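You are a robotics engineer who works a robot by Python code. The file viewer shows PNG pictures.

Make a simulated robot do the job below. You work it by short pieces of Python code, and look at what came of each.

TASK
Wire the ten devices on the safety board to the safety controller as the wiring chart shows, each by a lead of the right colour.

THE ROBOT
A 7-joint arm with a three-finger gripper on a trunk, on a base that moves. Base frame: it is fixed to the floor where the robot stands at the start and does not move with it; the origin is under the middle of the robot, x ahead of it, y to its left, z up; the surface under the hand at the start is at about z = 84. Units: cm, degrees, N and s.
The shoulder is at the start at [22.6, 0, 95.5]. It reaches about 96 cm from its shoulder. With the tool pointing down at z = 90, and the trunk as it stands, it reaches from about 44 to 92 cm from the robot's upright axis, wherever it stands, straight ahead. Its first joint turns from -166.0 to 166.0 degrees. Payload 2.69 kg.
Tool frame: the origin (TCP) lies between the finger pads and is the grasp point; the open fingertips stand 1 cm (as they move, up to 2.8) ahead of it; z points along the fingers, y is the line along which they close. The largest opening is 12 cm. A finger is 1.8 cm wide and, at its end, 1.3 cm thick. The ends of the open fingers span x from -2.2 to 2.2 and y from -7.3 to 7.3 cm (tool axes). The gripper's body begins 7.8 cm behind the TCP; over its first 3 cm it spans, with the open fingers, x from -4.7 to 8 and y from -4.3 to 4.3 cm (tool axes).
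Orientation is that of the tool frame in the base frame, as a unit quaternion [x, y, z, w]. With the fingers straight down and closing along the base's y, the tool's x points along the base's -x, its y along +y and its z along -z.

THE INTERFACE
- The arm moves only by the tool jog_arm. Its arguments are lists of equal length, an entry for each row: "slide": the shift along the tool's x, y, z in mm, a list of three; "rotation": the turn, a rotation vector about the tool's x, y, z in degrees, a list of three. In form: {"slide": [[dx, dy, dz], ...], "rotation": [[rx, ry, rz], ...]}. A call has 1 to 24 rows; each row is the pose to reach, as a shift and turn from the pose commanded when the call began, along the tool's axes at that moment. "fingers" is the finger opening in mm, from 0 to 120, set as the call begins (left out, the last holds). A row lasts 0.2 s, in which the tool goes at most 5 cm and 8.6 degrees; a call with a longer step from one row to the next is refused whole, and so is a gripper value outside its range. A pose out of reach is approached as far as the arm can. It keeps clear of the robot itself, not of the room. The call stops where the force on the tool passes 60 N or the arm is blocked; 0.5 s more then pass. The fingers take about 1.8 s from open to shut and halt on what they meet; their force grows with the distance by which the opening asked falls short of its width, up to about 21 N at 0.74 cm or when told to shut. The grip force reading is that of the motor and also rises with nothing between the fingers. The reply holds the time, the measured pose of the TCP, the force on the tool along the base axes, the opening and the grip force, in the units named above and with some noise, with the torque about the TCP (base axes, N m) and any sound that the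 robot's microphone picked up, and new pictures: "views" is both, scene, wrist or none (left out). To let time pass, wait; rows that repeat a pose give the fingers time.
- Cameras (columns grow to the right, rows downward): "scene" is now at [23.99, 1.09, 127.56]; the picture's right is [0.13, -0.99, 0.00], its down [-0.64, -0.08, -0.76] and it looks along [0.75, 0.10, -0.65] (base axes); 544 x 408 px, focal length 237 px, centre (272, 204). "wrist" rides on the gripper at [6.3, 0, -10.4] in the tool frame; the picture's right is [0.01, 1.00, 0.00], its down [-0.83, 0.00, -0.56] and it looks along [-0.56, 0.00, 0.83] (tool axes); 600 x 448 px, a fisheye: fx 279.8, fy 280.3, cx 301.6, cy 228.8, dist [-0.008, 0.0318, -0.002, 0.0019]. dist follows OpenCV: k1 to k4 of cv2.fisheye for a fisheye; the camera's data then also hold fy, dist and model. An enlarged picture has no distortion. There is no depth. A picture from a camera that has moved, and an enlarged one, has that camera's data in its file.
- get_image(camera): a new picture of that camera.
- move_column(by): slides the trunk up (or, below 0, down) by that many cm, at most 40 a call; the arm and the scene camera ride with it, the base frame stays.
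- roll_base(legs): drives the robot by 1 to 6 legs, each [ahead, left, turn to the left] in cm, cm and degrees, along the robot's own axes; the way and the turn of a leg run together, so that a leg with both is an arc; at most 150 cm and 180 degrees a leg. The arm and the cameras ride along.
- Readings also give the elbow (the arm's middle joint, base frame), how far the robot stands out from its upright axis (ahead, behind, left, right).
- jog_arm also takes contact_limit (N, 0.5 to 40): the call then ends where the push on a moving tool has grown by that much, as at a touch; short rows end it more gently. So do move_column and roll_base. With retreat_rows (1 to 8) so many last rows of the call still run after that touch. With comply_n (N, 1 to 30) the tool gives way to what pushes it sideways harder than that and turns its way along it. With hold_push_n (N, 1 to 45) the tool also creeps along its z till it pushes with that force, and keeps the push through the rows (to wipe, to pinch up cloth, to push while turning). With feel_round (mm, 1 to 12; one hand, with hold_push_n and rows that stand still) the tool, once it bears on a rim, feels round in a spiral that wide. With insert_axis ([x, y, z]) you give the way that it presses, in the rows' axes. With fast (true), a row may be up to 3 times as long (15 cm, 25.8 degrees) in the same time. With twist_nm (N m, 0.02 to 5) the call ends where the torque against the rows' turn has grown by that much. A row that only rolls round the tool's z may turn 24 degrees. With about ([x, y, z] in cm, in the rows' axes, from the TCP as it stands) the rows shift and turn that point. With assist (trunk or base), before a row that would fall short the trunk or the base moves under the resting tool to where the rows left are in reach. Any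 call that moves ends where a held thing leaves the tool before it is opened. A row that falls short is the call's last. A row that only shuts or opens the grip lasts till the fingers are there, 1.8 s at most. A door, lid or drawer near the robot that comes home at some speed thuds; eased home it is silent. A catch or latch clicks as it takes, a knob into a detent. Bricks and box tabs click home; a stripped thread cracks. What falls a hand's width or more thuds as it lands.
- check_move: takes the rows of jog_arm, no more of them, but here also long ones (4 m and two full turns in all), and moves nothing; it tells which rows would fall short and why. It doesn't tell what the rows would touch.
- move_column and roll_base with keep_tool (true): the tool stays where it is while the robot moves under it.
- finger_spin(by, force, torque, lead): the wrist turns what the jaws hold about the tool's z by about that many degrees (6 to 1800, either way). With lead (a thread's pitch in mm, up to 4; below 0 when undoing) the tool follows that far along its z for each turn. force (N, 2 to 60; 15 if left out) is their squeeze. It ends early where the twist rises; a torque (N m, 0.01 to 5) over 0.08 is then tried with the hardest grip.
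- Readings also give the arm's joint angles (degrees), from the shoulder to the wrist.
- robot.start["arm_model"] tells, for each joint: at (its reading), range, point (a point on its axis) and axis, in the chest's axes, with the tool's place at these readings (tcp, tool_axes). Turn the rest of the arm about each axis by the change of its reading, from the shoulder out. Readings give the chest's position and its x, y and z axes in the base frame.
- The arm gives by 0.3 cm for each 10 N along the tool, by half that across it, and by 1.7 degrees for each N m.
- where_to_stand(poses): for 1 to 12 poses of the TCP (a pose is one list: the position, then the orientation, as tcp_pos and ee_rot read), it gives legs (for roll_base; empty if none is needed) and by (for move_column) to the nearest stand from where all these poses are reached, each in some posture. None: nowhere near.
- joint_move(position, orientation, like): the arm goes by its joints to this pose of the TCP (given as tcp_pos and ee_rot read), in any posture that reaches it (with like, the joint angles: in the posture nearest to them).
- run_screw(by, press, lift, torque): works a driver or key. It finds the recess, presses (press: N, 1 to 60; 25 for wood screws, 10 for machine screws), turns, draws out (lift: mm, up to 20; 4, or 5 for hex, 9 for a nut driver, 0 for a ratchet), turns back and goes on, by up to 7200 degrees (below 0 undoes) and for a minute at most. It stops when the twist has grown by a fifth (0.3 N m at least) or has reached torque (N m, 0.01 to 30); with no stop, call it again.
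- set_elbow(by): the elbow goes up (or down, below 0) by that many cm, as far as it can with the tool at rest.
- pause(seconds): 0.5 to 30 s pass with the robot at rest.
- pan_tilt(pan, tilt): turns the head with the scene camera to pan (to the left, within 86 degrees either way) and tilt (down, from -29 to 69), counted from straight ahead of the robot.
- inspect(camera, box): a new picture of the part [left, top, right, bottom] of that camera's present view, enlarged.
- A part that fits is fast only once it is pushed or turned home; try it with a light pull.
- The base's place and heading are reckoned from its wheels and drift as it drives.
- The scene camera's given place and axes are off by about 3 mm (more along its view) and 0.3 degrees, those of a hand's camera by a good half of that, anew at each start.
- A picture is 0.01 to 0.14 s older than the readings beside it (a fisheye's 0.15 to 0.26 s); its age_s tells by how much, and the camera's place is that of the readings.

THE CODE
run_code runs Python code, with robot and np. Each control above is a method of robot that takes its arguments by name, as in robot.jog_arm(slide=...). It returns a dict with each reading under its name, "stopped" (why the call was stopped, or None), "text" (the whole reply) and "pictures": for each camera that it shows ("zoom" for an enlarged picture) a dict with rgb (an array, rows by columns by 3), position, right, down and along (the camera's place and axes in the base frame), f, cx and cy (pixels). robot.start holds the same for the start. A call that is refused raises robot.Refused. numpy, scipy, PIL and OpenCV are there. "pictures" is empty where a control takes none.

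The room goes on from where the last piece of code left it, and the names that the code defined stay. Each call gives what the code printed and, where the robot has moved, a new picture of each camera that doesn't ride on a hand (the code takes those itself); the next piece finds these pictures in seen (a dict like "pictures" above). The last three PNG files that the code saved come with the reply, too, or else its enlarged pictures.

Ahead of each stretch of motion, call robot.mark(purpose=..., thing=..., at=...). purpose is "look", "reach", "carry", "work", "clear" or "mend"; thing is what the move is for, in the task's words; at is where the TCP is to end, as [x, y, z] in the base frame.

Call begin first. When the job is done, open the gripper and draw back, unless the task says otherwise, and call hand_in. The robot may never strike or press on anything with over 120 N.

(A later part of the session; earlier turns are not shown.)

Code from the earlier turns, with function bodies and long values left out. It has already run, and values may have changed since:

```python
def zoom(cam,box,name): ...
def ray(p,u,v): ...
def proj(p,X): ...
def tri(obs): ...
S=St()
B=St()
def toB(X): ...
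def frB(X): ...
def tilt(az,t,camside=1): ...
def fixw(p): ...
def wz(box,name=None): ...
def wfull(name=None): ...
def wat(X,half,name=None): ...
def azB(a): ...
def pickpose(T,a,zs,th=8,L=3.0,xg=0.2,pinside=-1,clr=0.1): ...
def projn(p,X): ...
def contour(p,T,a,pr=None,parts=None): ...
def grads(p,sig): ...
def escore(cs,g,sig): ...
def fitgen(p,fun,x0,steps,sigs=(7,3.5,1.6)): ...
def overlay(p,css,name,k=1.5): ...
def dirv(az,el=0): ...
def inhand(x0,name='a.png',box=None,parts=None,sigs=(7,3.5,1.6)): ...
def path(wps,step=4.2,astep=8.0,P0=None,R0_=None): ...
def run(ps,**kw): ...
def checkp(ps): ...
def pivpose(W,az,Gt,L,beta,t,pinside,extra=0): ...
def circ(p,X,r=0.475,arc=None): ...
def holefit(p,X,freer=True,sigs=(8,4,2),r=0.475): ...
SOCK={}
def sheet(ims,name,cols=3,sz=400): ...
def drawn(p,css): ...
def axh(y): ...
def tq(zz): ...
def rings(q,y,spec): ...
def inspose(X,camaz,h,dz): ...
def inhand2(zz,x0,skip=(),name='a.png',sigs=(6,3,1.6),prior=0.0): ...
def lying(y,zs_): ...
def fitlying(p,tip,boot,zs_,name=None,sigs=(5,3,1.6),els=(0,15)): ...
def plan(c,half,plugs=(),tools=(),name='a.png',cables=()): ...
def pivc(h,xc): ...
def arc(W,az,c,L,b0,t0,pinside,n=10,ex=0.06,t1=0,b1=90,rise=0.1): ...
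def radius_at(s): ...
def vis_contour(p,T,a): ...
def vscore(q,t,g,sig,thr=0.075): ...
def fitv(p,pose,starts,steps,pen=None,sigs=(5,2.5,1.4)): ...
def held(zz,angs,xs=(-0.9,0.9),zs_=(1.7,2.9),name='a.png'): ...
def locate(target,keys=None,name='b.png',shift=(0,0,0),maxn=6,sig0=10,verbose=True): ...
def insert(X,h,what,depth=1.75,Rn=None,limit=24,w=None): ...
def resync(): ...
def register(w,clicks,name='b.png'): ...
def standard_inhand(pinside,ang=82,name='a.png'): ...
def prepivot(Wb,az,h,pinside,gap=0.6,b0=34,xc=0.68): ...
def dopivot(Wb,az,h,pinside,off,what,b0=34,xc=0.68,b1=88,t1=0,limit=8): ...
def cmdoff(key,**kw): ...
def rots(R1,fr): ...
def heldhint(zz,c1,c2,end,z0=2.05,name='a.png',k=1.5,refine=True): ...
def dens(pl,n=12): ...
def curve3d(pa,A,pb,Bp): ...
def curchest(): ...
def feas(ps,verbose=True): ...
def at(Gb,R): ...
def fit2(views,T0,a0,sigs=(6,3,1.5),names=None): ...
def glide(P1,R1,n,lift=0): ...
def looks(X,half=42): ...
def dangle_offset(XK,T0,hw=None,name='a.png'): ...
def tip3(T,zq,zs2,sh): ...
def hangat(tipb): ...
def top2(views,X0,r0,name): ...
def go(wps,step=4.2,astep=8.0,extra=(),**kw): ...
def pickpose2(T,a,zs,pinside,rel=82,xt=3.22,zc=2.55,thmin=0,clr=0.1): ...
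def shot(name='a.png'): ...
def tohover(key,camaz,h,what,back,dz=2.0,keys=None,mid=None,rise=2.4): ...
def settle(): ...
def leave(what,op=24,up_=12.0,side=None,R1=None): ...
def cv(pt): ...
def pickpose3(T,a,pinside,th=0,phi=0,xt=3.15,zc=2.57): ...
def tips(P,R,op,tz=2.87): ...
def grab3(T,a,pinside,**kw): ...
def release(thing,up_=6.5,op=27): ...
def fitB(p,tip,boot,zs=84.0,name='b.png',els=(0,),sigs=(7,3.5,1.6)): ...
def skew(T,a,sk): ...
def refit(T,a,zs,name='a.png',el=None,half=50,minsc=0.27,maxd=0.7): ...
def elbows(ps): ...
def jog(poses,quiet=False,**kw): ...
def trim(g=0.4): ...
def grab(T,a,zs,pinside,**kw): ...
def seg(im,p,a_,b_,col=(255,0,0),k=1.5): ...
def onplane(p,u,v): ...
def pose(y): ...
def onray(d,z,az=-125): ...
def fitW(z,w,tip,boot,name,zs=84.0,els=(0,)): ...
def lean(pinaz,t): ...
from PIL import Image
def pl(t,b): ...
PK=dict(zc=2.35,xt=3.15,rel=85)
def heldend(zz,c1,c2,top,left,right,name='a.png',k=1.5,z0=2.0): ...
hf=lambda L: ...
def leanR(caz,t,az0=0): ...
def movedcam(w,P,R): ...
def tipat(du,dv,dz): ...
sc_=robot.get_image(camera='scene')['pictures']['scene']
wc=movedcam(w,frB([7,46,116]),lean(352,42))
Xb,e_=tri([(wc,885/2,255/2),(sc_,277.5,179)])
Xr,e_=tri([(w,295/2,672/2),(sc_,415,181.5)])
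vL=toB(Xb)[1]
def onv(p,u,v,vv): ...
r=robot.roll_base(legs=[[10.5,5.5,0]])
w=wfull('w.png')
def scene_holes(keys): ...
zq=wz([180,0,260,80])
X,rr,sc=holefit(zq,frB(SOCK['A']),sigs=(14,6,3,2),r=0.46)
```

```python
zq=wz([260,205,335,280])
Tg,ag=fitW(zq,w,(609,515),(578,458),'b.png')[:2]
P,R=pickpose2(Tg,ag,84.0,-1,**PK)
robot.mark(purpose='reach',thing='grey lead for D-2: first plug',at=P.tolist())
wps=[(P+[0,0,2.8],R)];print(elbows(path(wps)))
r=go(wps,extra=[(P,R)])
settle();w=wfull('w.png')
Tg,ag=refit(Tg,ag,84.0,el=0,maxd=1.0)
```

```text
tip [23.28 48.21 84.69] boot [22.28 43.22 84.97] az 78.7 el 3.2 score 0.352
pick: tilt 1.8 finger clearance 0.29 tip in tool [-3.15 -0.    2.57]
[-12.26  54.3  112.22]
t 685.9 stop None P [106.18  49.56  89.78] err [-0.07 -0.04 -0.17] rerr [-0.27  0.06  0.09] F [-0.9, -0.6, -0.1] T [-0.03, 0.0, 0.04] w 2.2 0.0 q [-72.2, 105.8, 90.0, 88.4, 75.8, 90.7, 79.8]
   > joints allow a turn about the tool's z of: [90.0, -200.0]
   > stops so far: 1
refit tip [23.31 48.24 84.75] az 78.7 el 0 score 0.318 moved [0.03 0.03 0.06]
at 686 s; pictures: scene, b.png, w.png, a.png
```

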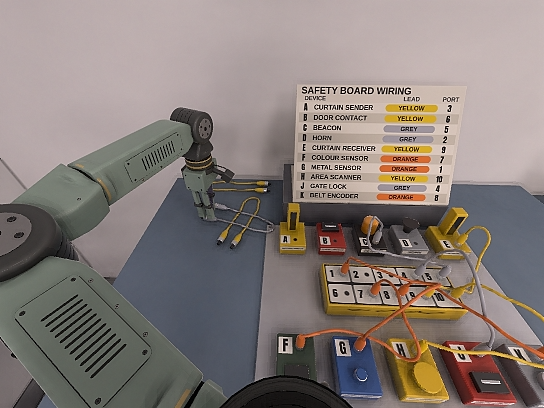

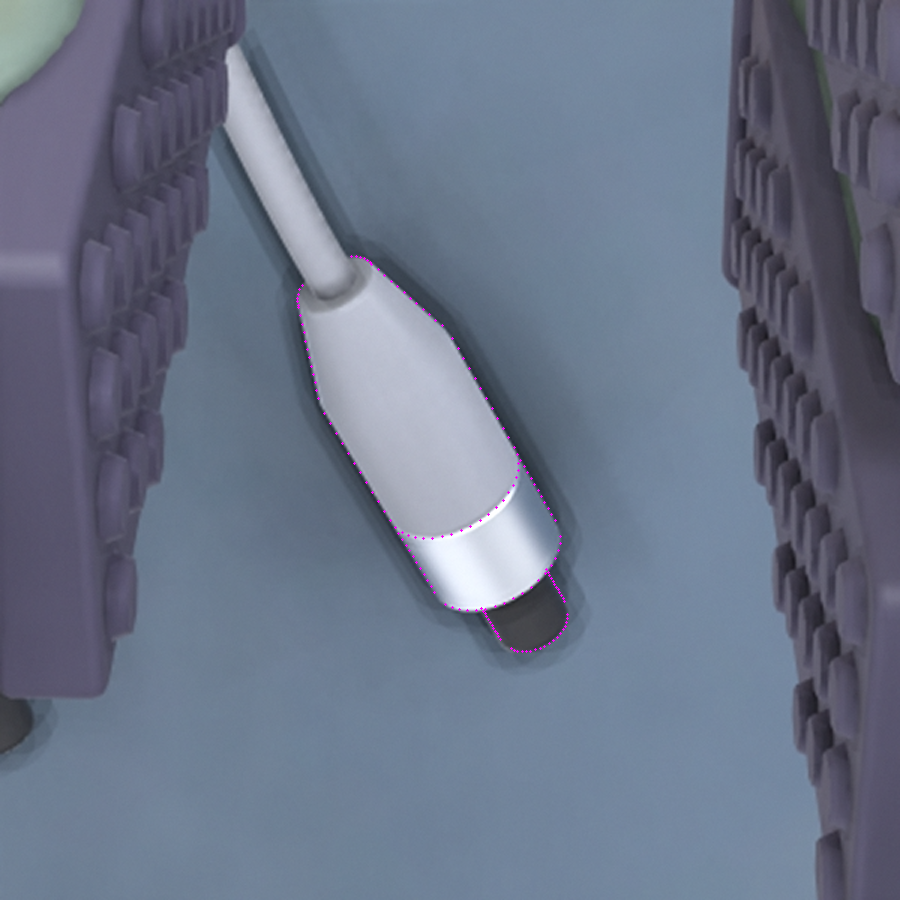

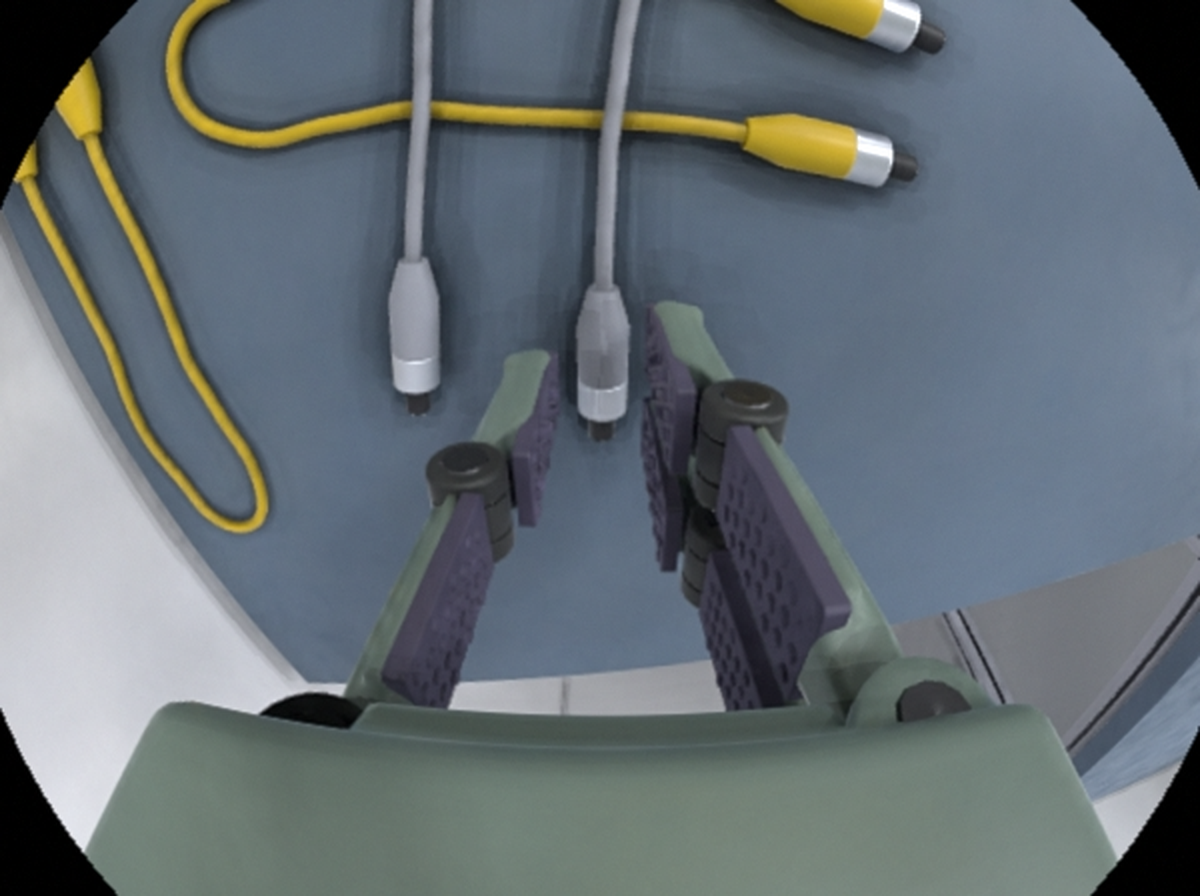

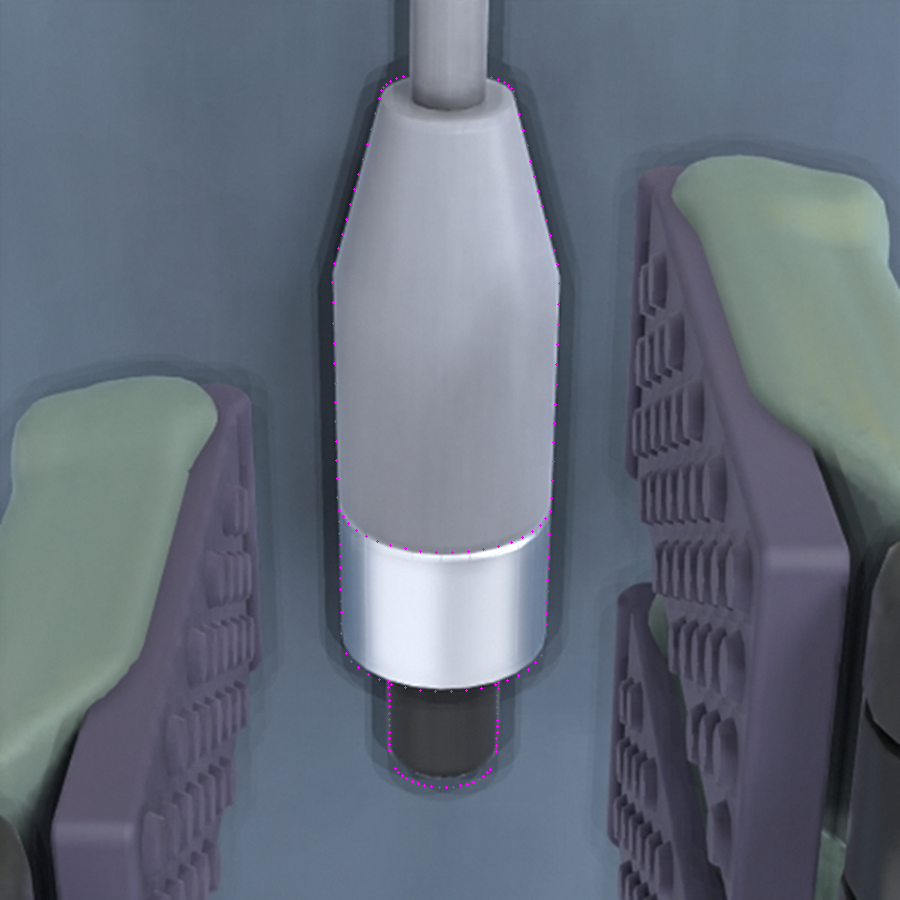

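```python
Tg,ag=refit(Tg,ag,84.0,el=3,maxd=0.5)
h=grab(Tg,ag,84.0,-1,**PK);print(h)
settle();h,zz=standard_inhand(-1,85,'b.png');print(pivc(h,-0.68))
Wb=[11.4,24.5,87.15];az=-103
P,R=prepivot(Wb,az,h,-1)
Ph=P+[0,0,1.8]-0.8*(B.R@dirv(az))
wps=[(S.P+[0,0,5],rots(tilt(-85,0,1),[1])[0]),(frB([18,42,101]),tilt(-35,0,1)),(frB([12.5,34,101.5]),tilt(35,0,1)),(frB([11.5,29.5,97]),tilt(az-8,16,-1)),(Ph,R)]
ps=path(wps);print(len(ps),elbows(ps));feas(ps[::4]+[(P,R)])
for x in ([-4.7,4.3,-7.8],[-2.2,4.0,-6],[-2.2,3.4,-2],[0,4.3,-7.8]): print(x,toB(P+R@x))
```

```text
refit tip [23.29 48.19 84.69] az 78.7 el 3 score 0.349 moved [-0.01 -0.05 -0.06]
pick: tilt 2.0 finger clearance 0.27 tip in tool [-3.15  0.    2.57]
grip 1.54 8.4 z err 0.08399701346327504
[ -3.15   0.     2.57 -85.     0.  ]
held: tip [-3.03  0.03  2.66] angle [-85.63   0.54] G3 [-0.03  0.01  2.43] score 0.886
(array([-0.68,  0.  ,  2.48]), np.float64(2.3520560447708307))
25 [-12.17  54.47 111.58]
[22.69 45.07 88.58] [-72. 105.  91.  89.  76.  90.  76.] 0.0
[21.56 44.41 96.75] [-73. 113.  88.  86.  67.  94.  47.] 0.0
[ 17.93  41.94 101.01] [-78. 122.  87.  92.  58.  92.  13.] 0.0
[ 15.07  38.67 101.36] [-81. 124.  83. 100.  55.  90. -23.] 0.0
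[ 12.78  34.71 101.5 ] [-82. 124.  79. 106.  54.  90. -62.] 0.0
[11.5  30.96 99.07] [ -79.  124.   76.  117.   64.   89. -105.] 0.0
[12.06 27.36 92.43] [ -59.  124.   91.  123.   79.   96. -143.] 0.0
[11.88 26.58 90.63] [ -57.  123.   93.  123.   80.   95. -146.] 0.0
[-4.7, 4.3, -7.8] [14.28 17.88 95.08]
[-2.2, 4.0, -6] [14.68 20.93 94.75]
[-2.2, 3.4, -2] [14.54 22.99 91.28]
[0, 4.3, -7.8] [15.2  21.86 97.41]
at 689 s; pictures: scene, a.png, b.png
```

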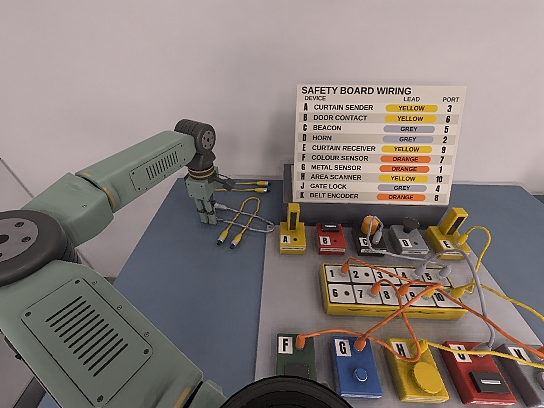

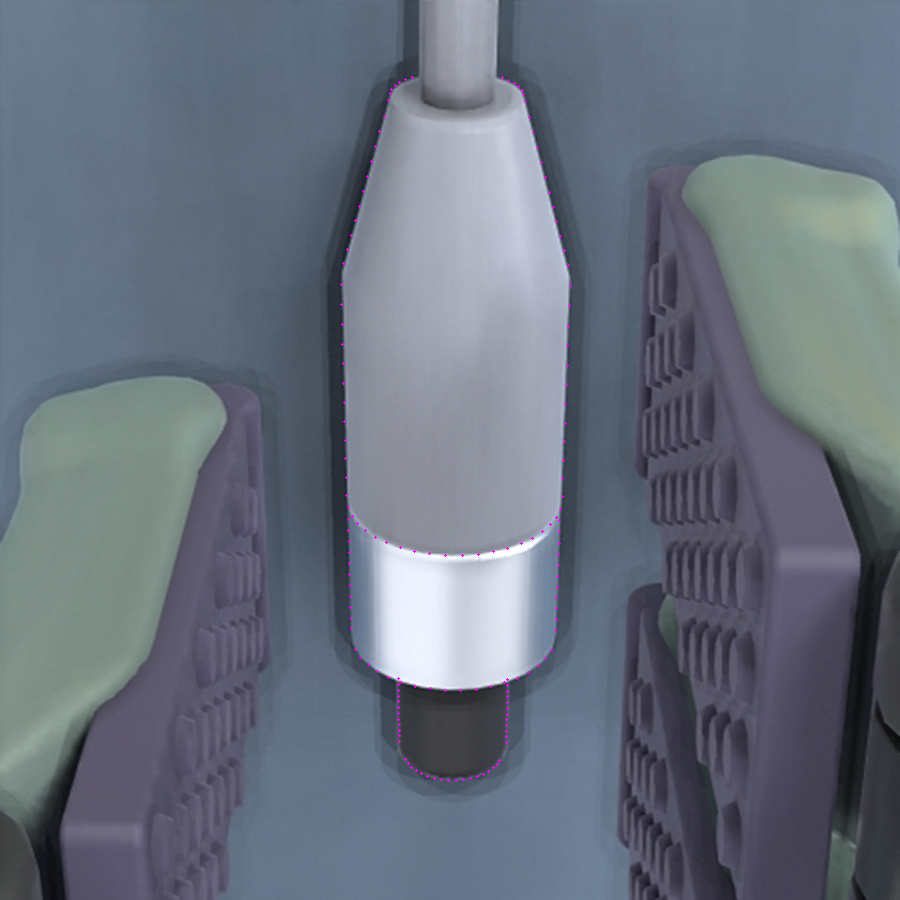

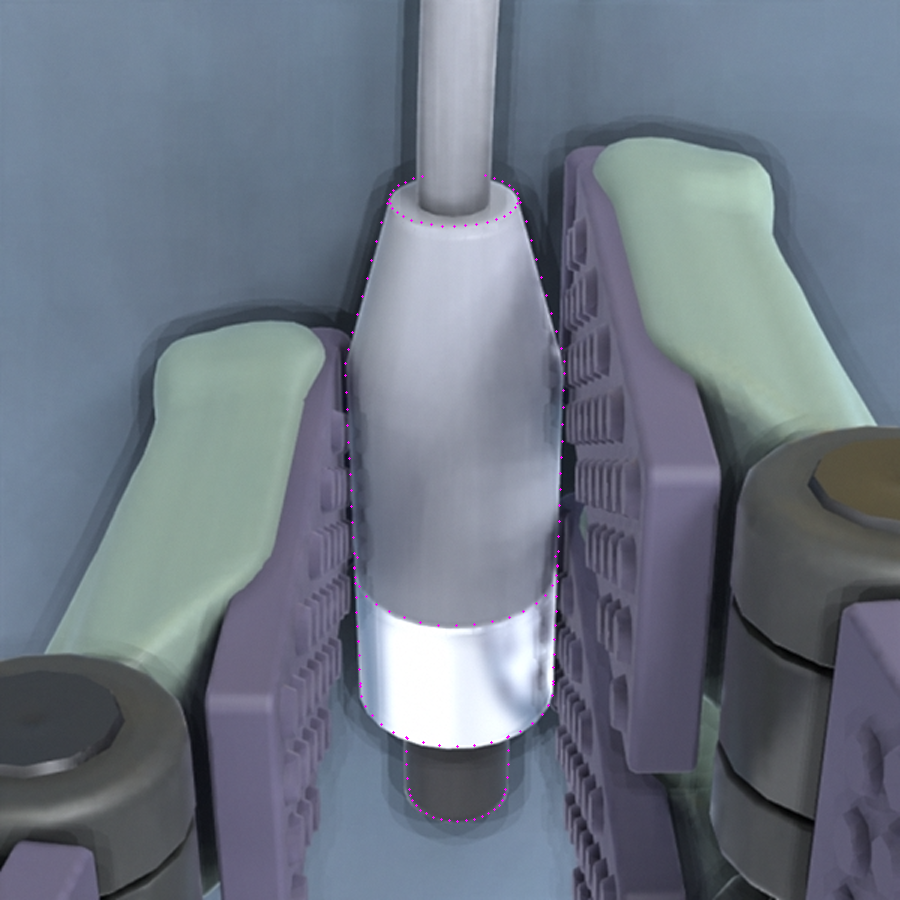

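```python
robot.mark(purpose='carry',thing='grey lead for D-2: first plug, to device A\'s side wall to stand it upright',at=Ph.tolist())
r=go(wps,extra=[(P,R)])
settle()
h2,zz=standard_inhand(-1,85,'a.png')
off=cmdoff('A',keys=['A','B','6','2'])
w=wfull('w.png');print(checkp([(P,R)]))
```

```text
t 695.1 stop None P [92.41 34.2  92.17] err [-0.25  0.09 -0.26] rerr [-0.36 -0.05  0.19] F [-0.4, -0.2, 0.0] T [0.0, -0.01, 0.02] w 1.53 7.8 q [-59.0, 116.4, 86.6, 123.1, 82.8, 102.7, -144.7]
   > joints allow a turn about the tool's z of: [310.0, -20.0]
   > stops so far: 1
held: tip [-2.96 -0.01  2.59] angle [-84.16  -0.07] G3 [ 0.02 -0.01  2.28] score 0.668
   A [-0.05  0.13  0.  ] 0.462 0.43 True
offset of A [-0.05  0.13  0.  ] from ['A']
commanded offset [0.22 0.2  0.2 ]
every row is in reach
at 696 s; pictures: scene, a.png, b.png, w.png
```

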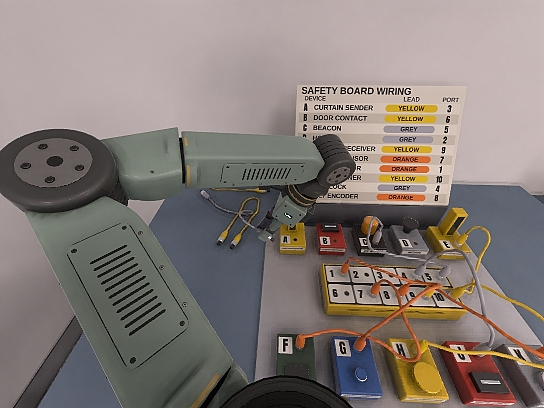

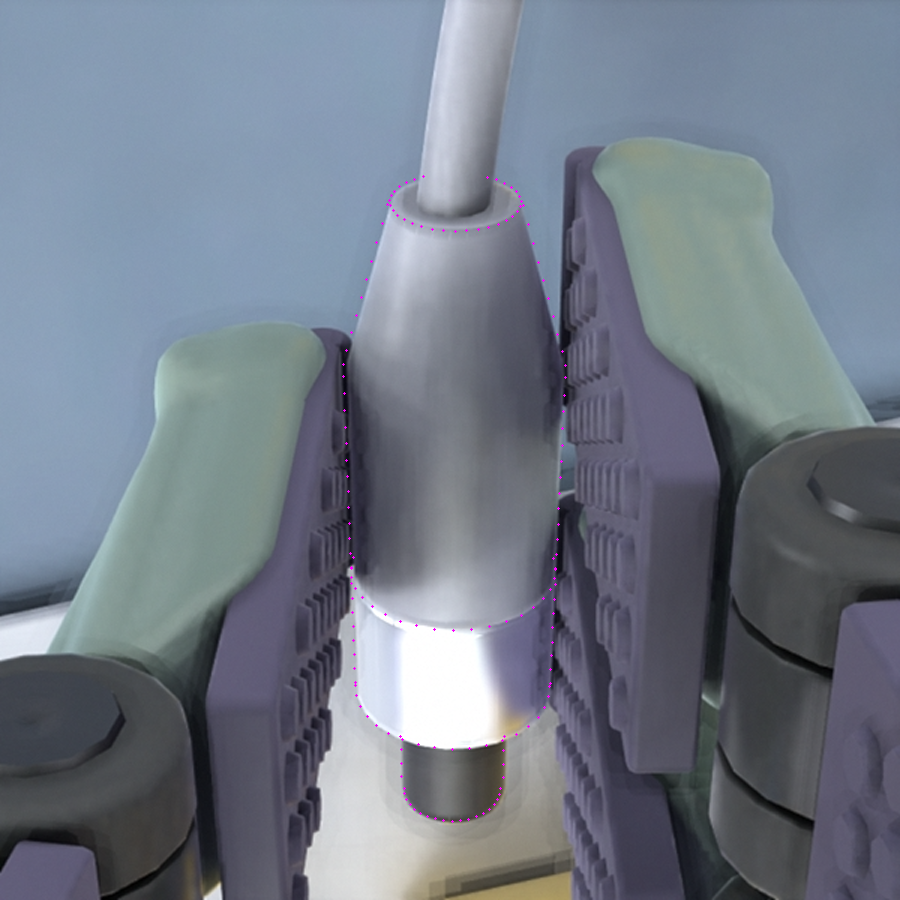

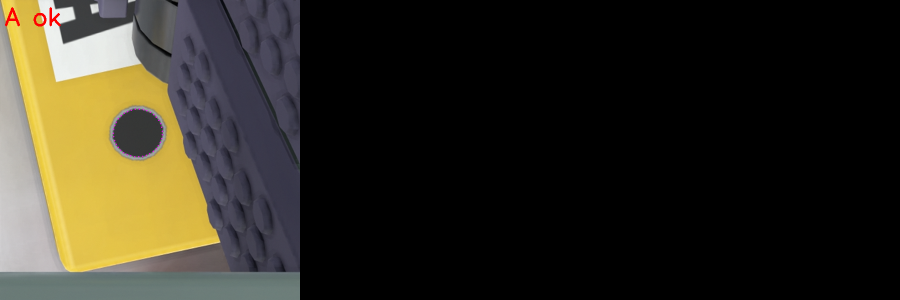

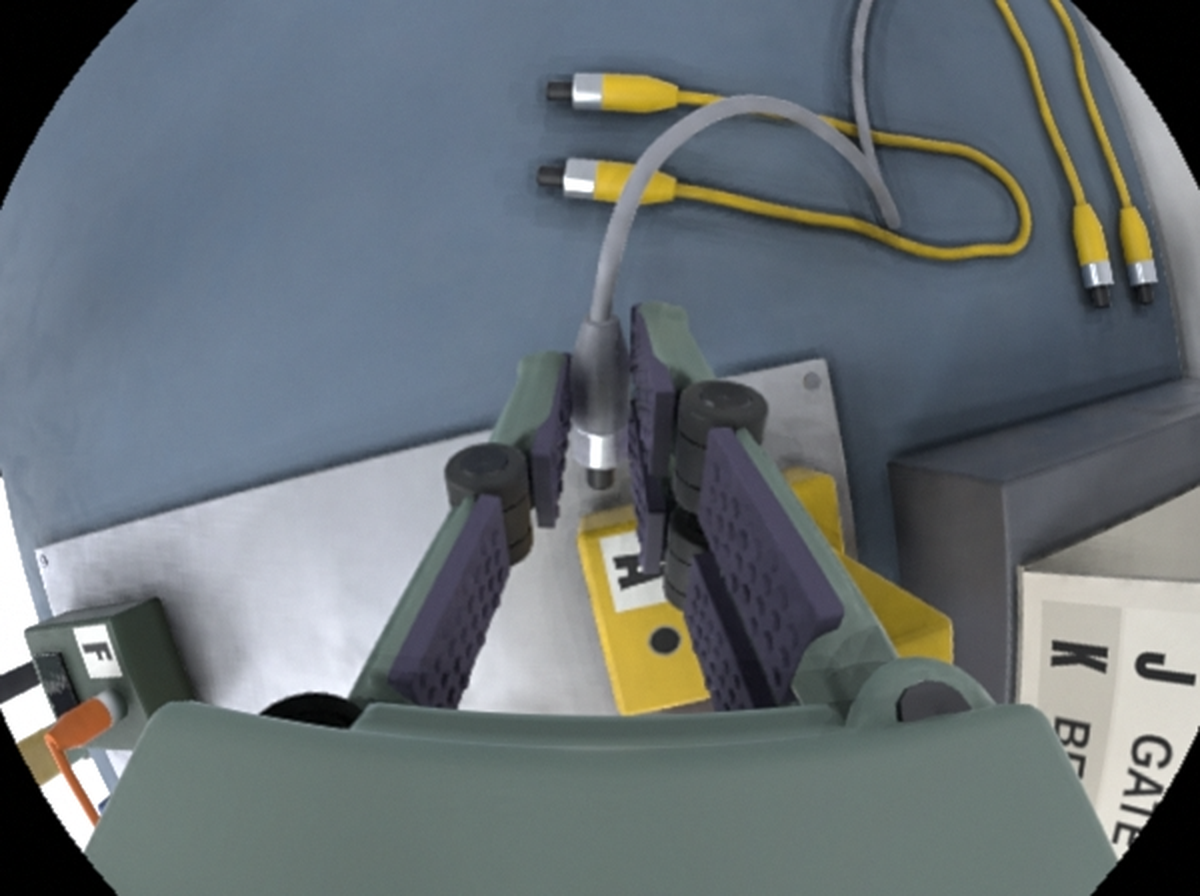

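```python
h=0.5*(h+h2);off=np.array([0.25,0.17,0.1])
r=dopivot(Wb,az,h,-1,off,'grey lead for D-2, first plug',b1=83)
settle();zz=shot('a.png');w=wfull('w.png');sz=zoom('scene',[320,215,480,335],'b.png')
```

```text
t 698.9 stop None P [92.15 32.98 91.83] err [-0.14  0.25 -0.19] rerr [ 0.13 -0.19  0.35] F [0.2, 2.9, -0.5] T [0.17, 0.01, -0.01] w 1.5 8.3 q [-69.6, 103.6, 77.0, 118.3, 72.1, 94.7, -133.5]
   > joints allow a turn about the tool's z of: [310.0, -40.0]
   > stops so far: 1
at 700 s; pictures: scene, a.png, w.png, b.png
```

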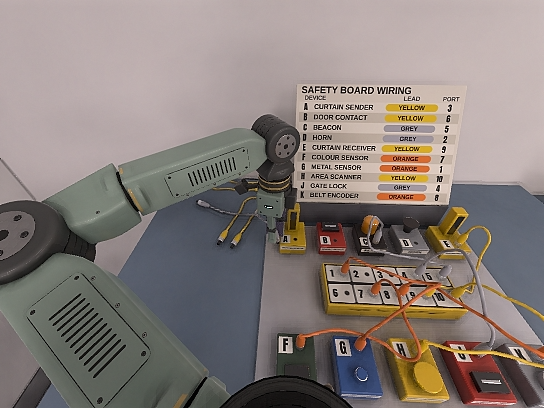

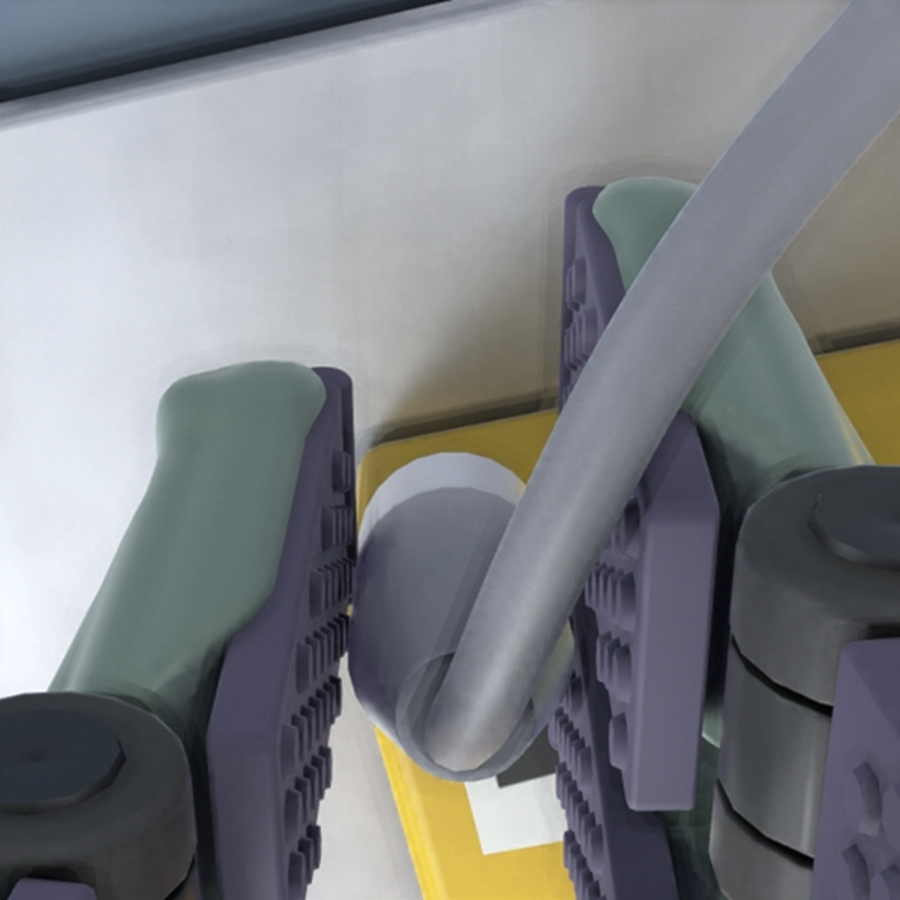

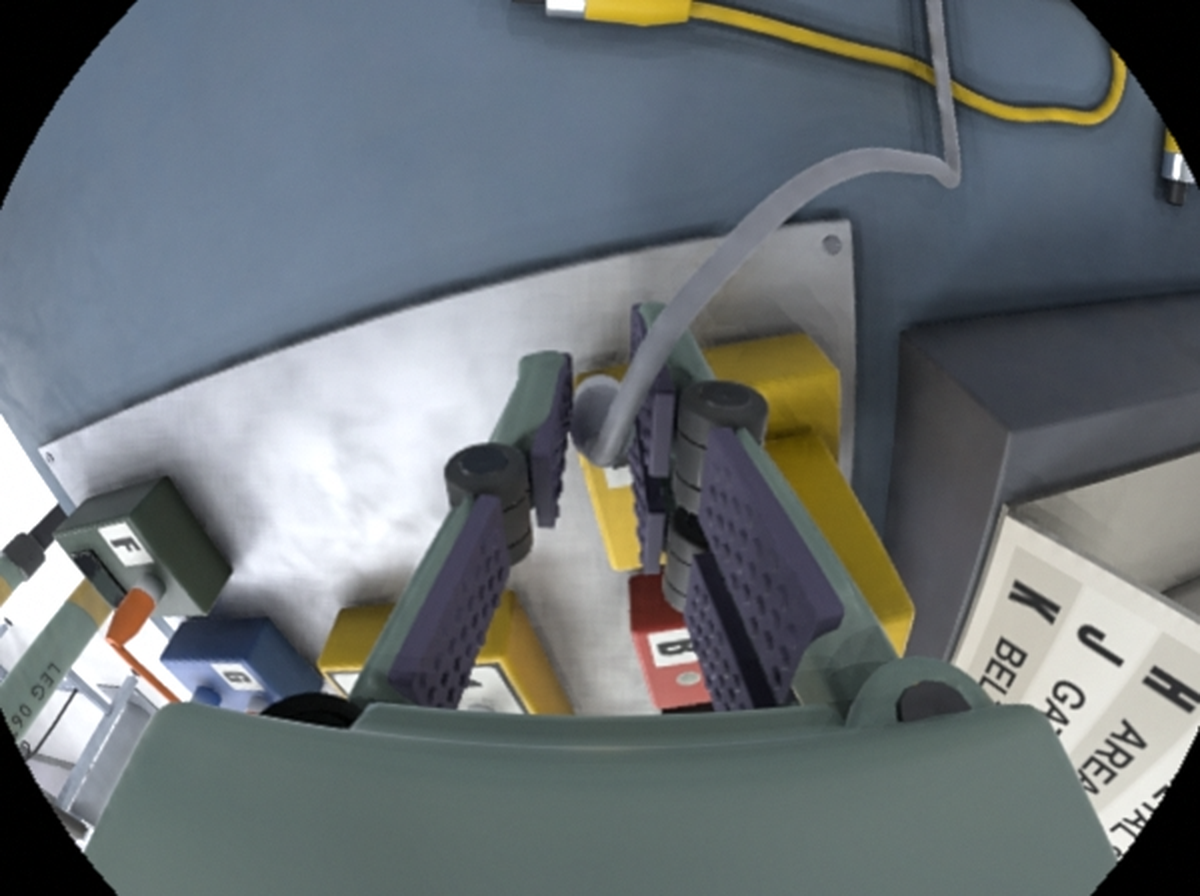

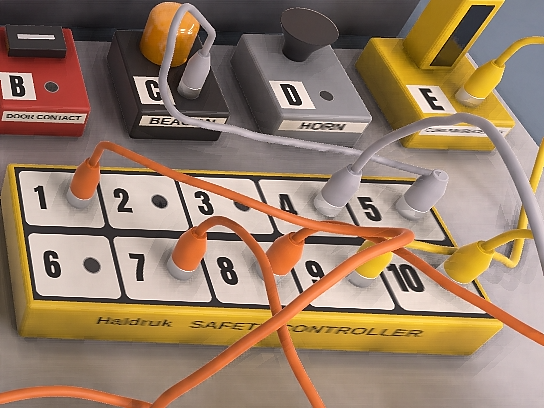

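```python
h=heldhint(zz,452,487,650,z0=1.8)
print(h)
import inspect
```

```text
hint fit [ -0.53   0.02   1.82 -13.05   0.  ] [ 0.82 -1.07  0.26  0.17]
held: tip [-1.18 -0.05  4.69] angle [-12.95  -1.32] G3 [-0.51  0.02  1.77]
[ -1.18  -0.05   4.69 -12.95  -1.32]
at 700 s; pictures: a.png
```

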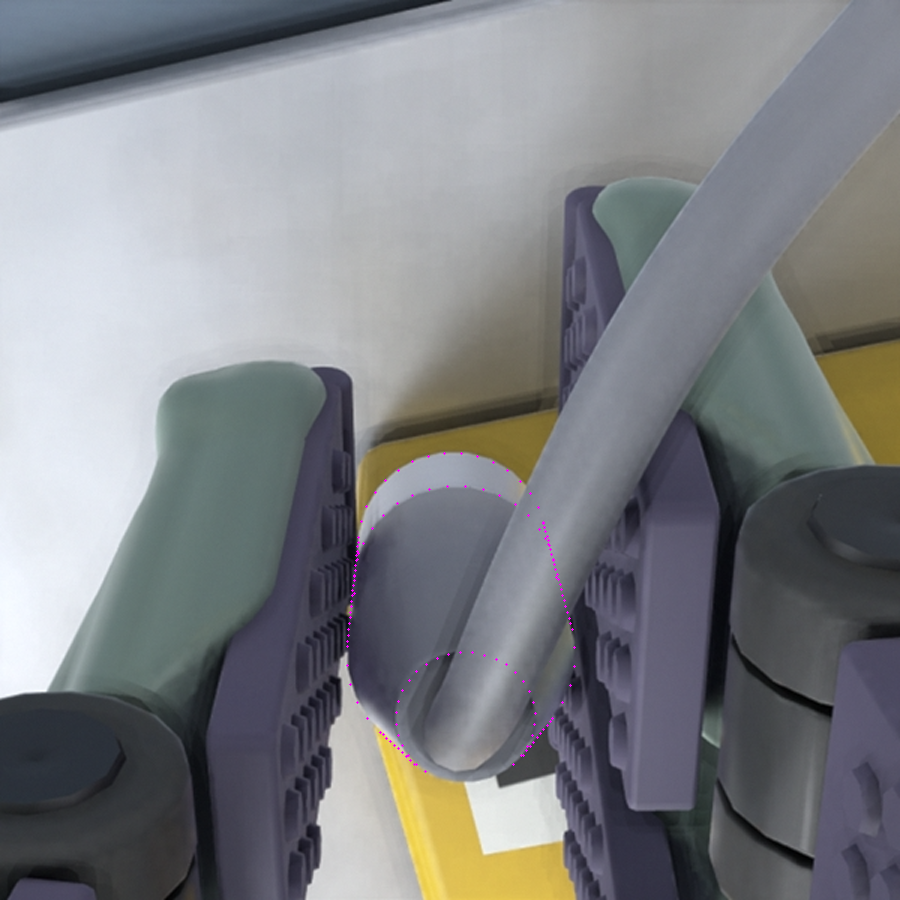

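```python
p=robot.get_image(camera='scene')['pictures']['scene']
from PIL import Image
Image.fromarray(p['rgb']).resize((1088,816),Image.LANCZOS).save('s.png')
print(toB(S.P),azB(S.R[:,0]) if True else 0, S.last['joints'] if 'joints' in S.last else S.last.keys())
print(proj(p,frB(SOCK['2'])),proj(p,frB(SOCK['D'])))
c=proj(p,frB(SOCK['2']))
zoom('scene',[c[0]-90,c[1]-80,c[0]+70,c[1]+40],'b.png')
wfull('w.png');
```

```text
[11.94 25.94 92.02] 77.0 dict_keys(['stopped', 'text', 'time', 'tcp_pos', 'ee_rot', 'wrist_force', 'mean force', 'ft_torque', 'grip_width', 'finger_force', 'joint angles', 'elbow', 'trunk travel left (down, up)', 'robot x, y, heading', 'stands out', 'chest position', 'chest axes', 'head pan, tilt', 'stops so far', 'pictures'])
[366.71 274.26] [415.41 243.49]
at 700 s; pictures: s.png, b.png, w.png
```

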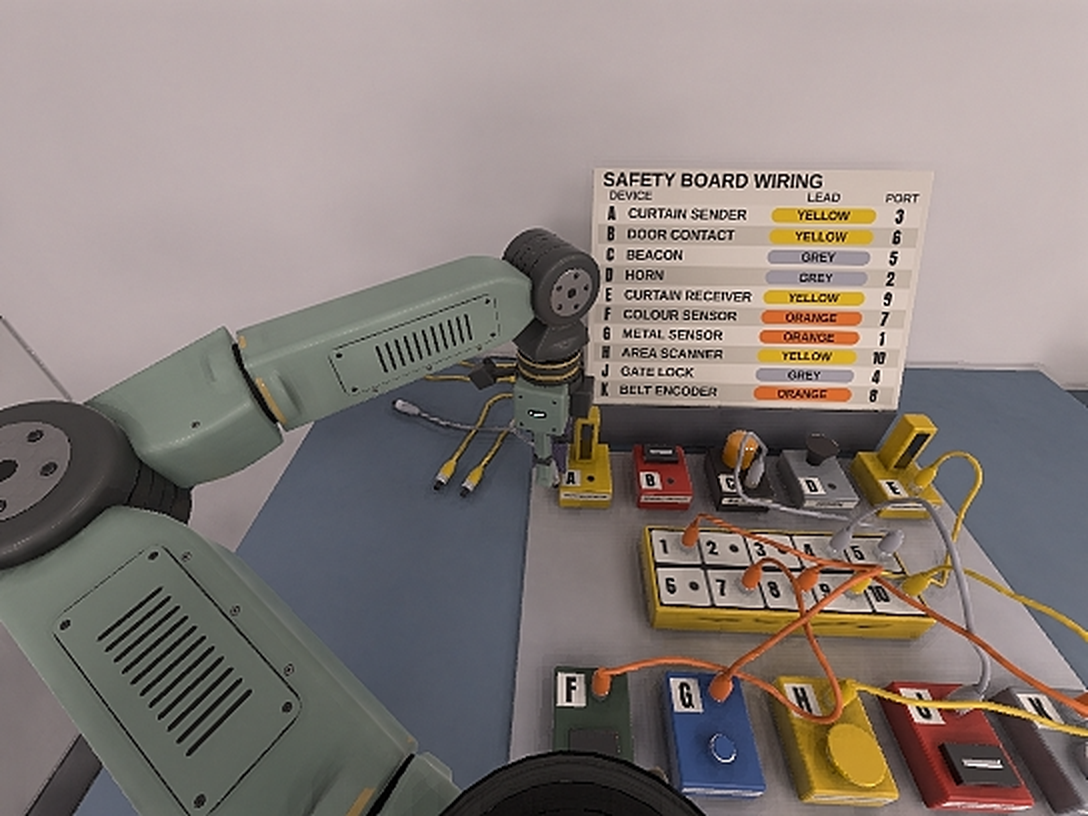

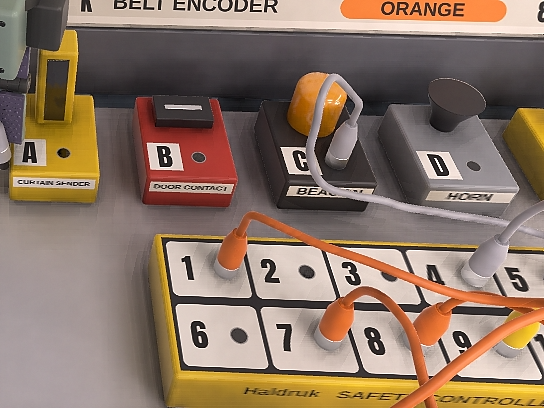

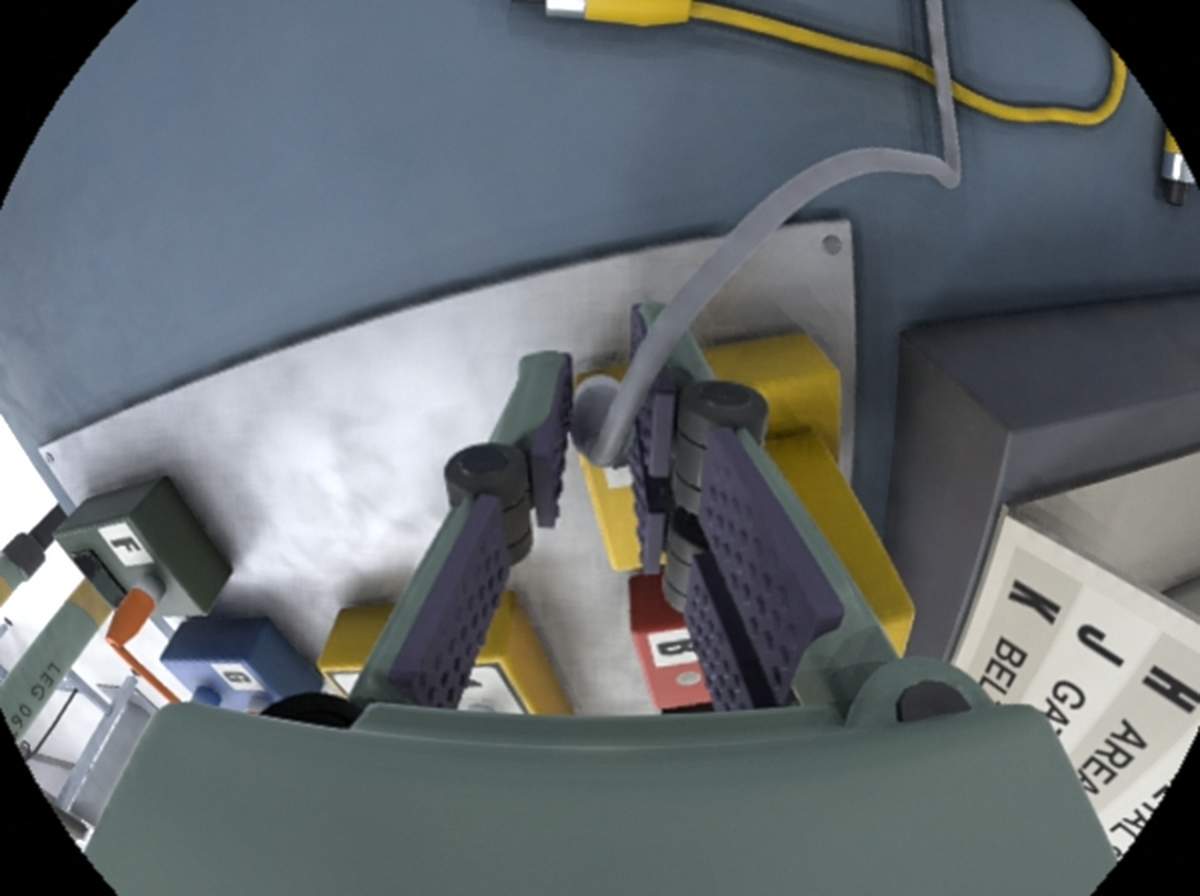

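```python
back=-(B.R@dirv(-103))
camaz=20
X=frB(SOCK['2']);P1,R1=inspose(X,camaz,h,2.0)
print(toB(P1))
Ra=inspose(X,62,h,2)[1];Rb=inspose(X,28,h,2)[1]
wps=[(S.P+0.35*back+[0,0,2.0],S.R),(frB([9.6,24.0,96.0]),Ra),(frB([6.6,15,97.4]),Rb),(frB([5.3,9,96.9]),R1),(P1,R1)]
ps=path(wps);print(checkp(ps+[inspose(X,camaz,h,-2)]));print(elbows(ps))
```

```text
[ 2.62  5.4  95.56]
every row is in reach
[-11.06  53.6  112.23]
at 700 s; pictures: scene
```

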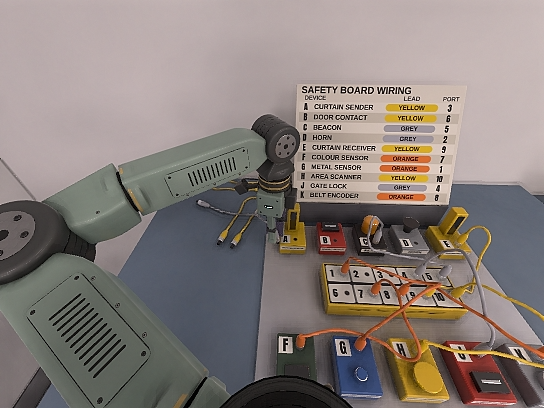

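```python
robot.mark(purpose='carry',thing='grey lead: first plug to port 2',at=P1.tolist())
jog([(S.P+0.15*back,S.R)],fingers=0,quiet=True)
r=go(wps[:3])
r=go(wps[3:],contact_limit=6)
settle();zz=shot('a.png');X=locate('2',keys=['2','3','6','B','A']);wfull('w.png');
```

```text
t 702.5 stop None P [84.95 22.94 97.31] err [-0.12  0.01 -0.09] rerr [ 0.24  0.06 -0.03] F [-0.5, -0.3, -0.2] T [-0.03, -0.03, -0.01] w 1.5 20.6 q [-56.4, 109.6, 66.5, 129.0, 72.6, 98.2, -109.7]
   > joints allow a turn about the tool's z of: [280.0, -60.0]
   > stops so far: 1
t 707.2 stop None P [79.16 14.03 95.7 ] err [-0.27 -0.16  0.14] rerr [ 0.   -0.19  0.16] F [0.9, -0.1, -0.3] T [0.02, -0.01, -0.01] w 1.5 21.0 q [-40.3, 113.3, 70.5, 129.7, 72.1, 94.1, -118.3]
   > joints allow a turn about the tool's z of: [290.0, -50.0]
   > stops so far: 1
   2 [-0.03  0.08  0.  ] 0.229 0.31 False
   3 [-0.97  0.26  0.  ] 0.568 0.18 False
   6 [-0.06  0.27  0.  ] 0.459 0.44 True
   B [-0.08  0.25  0.  ] 0.481 0.28 False
offset of 2 [-0.06  0.27 -0.  ] from ['6']
at 708 s; pictures: scene, a.png, b.png, w.png
```

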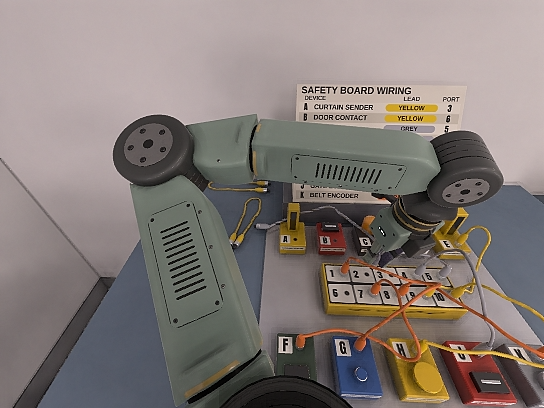

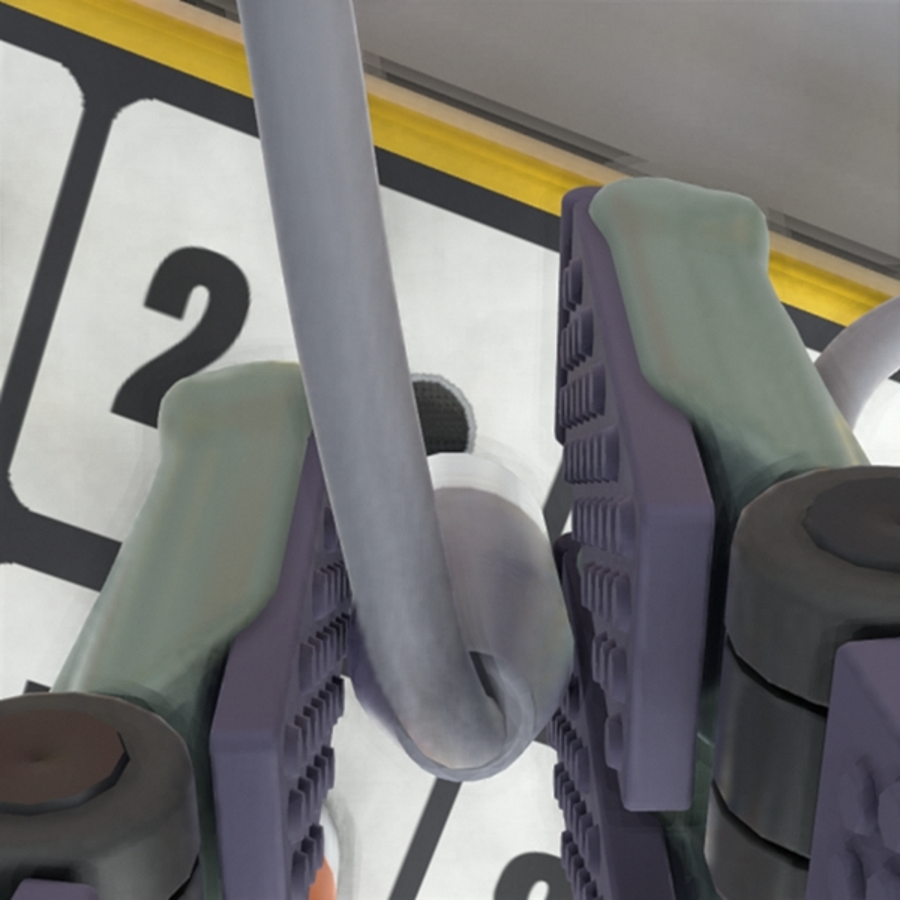

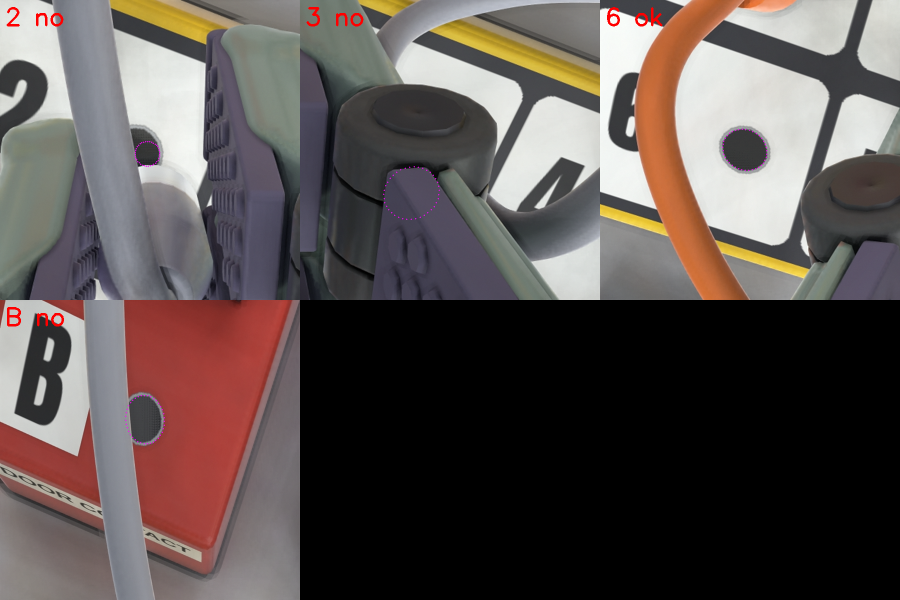

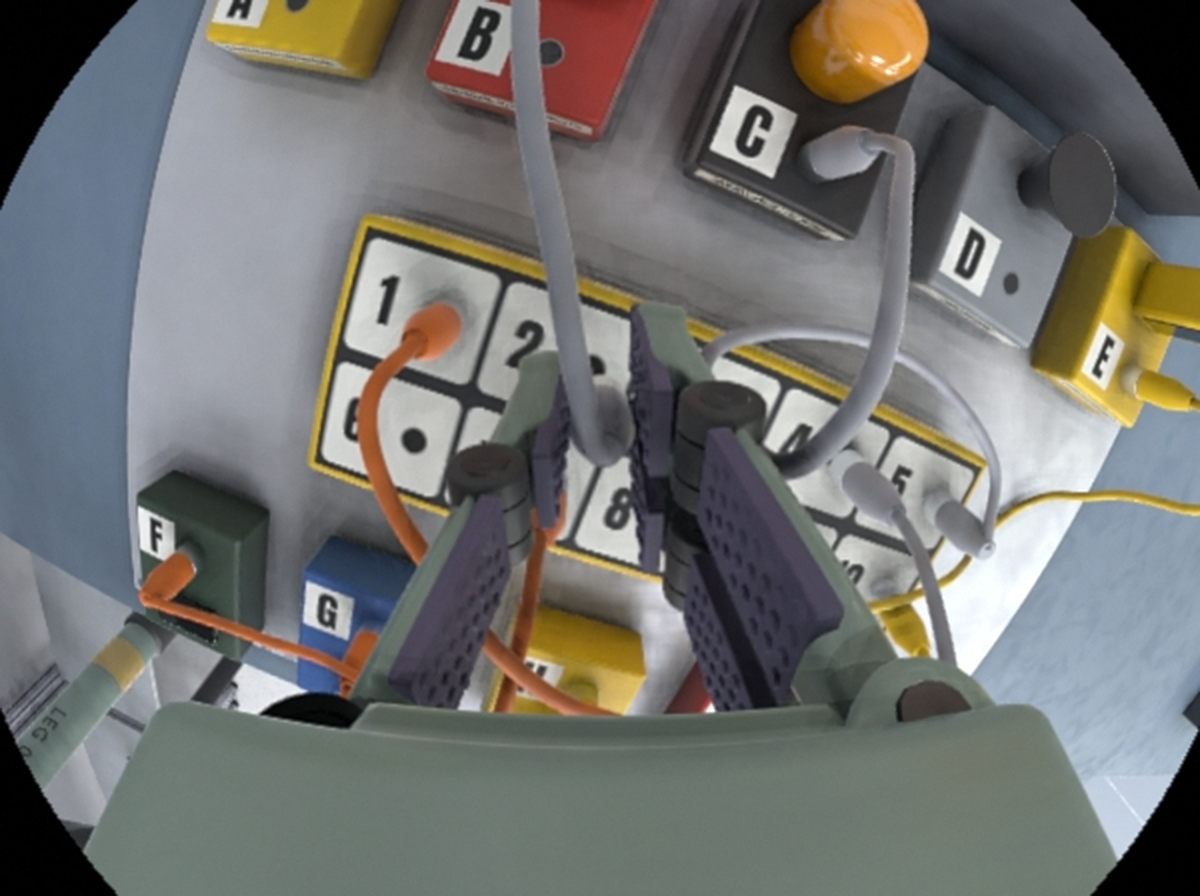

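```python
h=heldhint(zz,453,488,650,z0=1.8)
from PIL import Image
im=drawn(zz,[circ(zz,X,0.46)]);Image.fromarray(im).save('a.png')
print(proj(zz,X))
```

```text
hint fit [ -0.54   0.02   1.82 -13.17   0.  ] [ 0.89 -1.16  0.28  0.18]
held: tip [-1.19  0.01  4.68] angle [-13.3   -0.54] G3 [-0.5   0.03  1.76]
[283.52 284.11]
at 708 s; pictures: a.png
```

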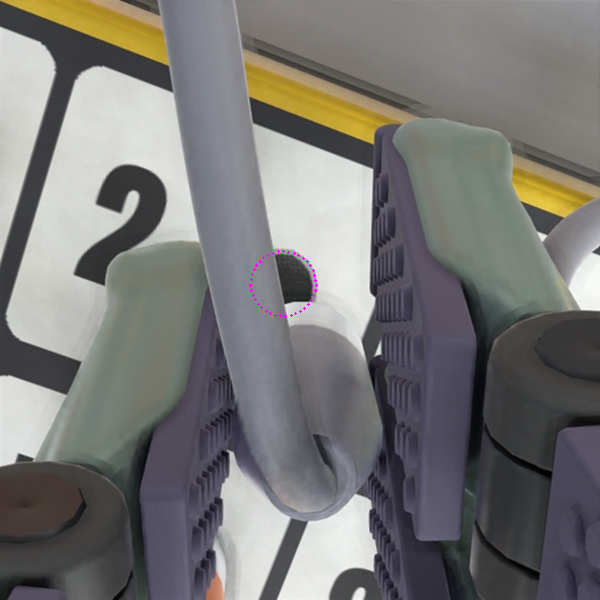

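```python
r,snap=insert(X,h,'grey lead: first plug into port 2',Rn=inspose(X,camaz,h,0)[1],depth=2.0,limit=27)
settle();zz=shot('a.png');wfull('w.png');
```

```text
hole minus tip [ 0.2   0.33 -2.17]
t 710.5 stop None P [79.39 14.3  91.8 ] err [-0.28 -0.11  0.41] rerr [-0.15  0.31  0.04] F [-3.7, -1.4, 10.2] T [-0.07, 0.21, 0.01] w 1.5 21.6 q [-40.0, 111.5, 76.3, 132.2, 76.7, 91.0, -119.5]
   > joints allow a turn about the tool's z of: [290.0, -50.0]
   > stops so far: 1
depth 1.59 no snap
at 711 s; pictures: scene, a.png, w.png
```

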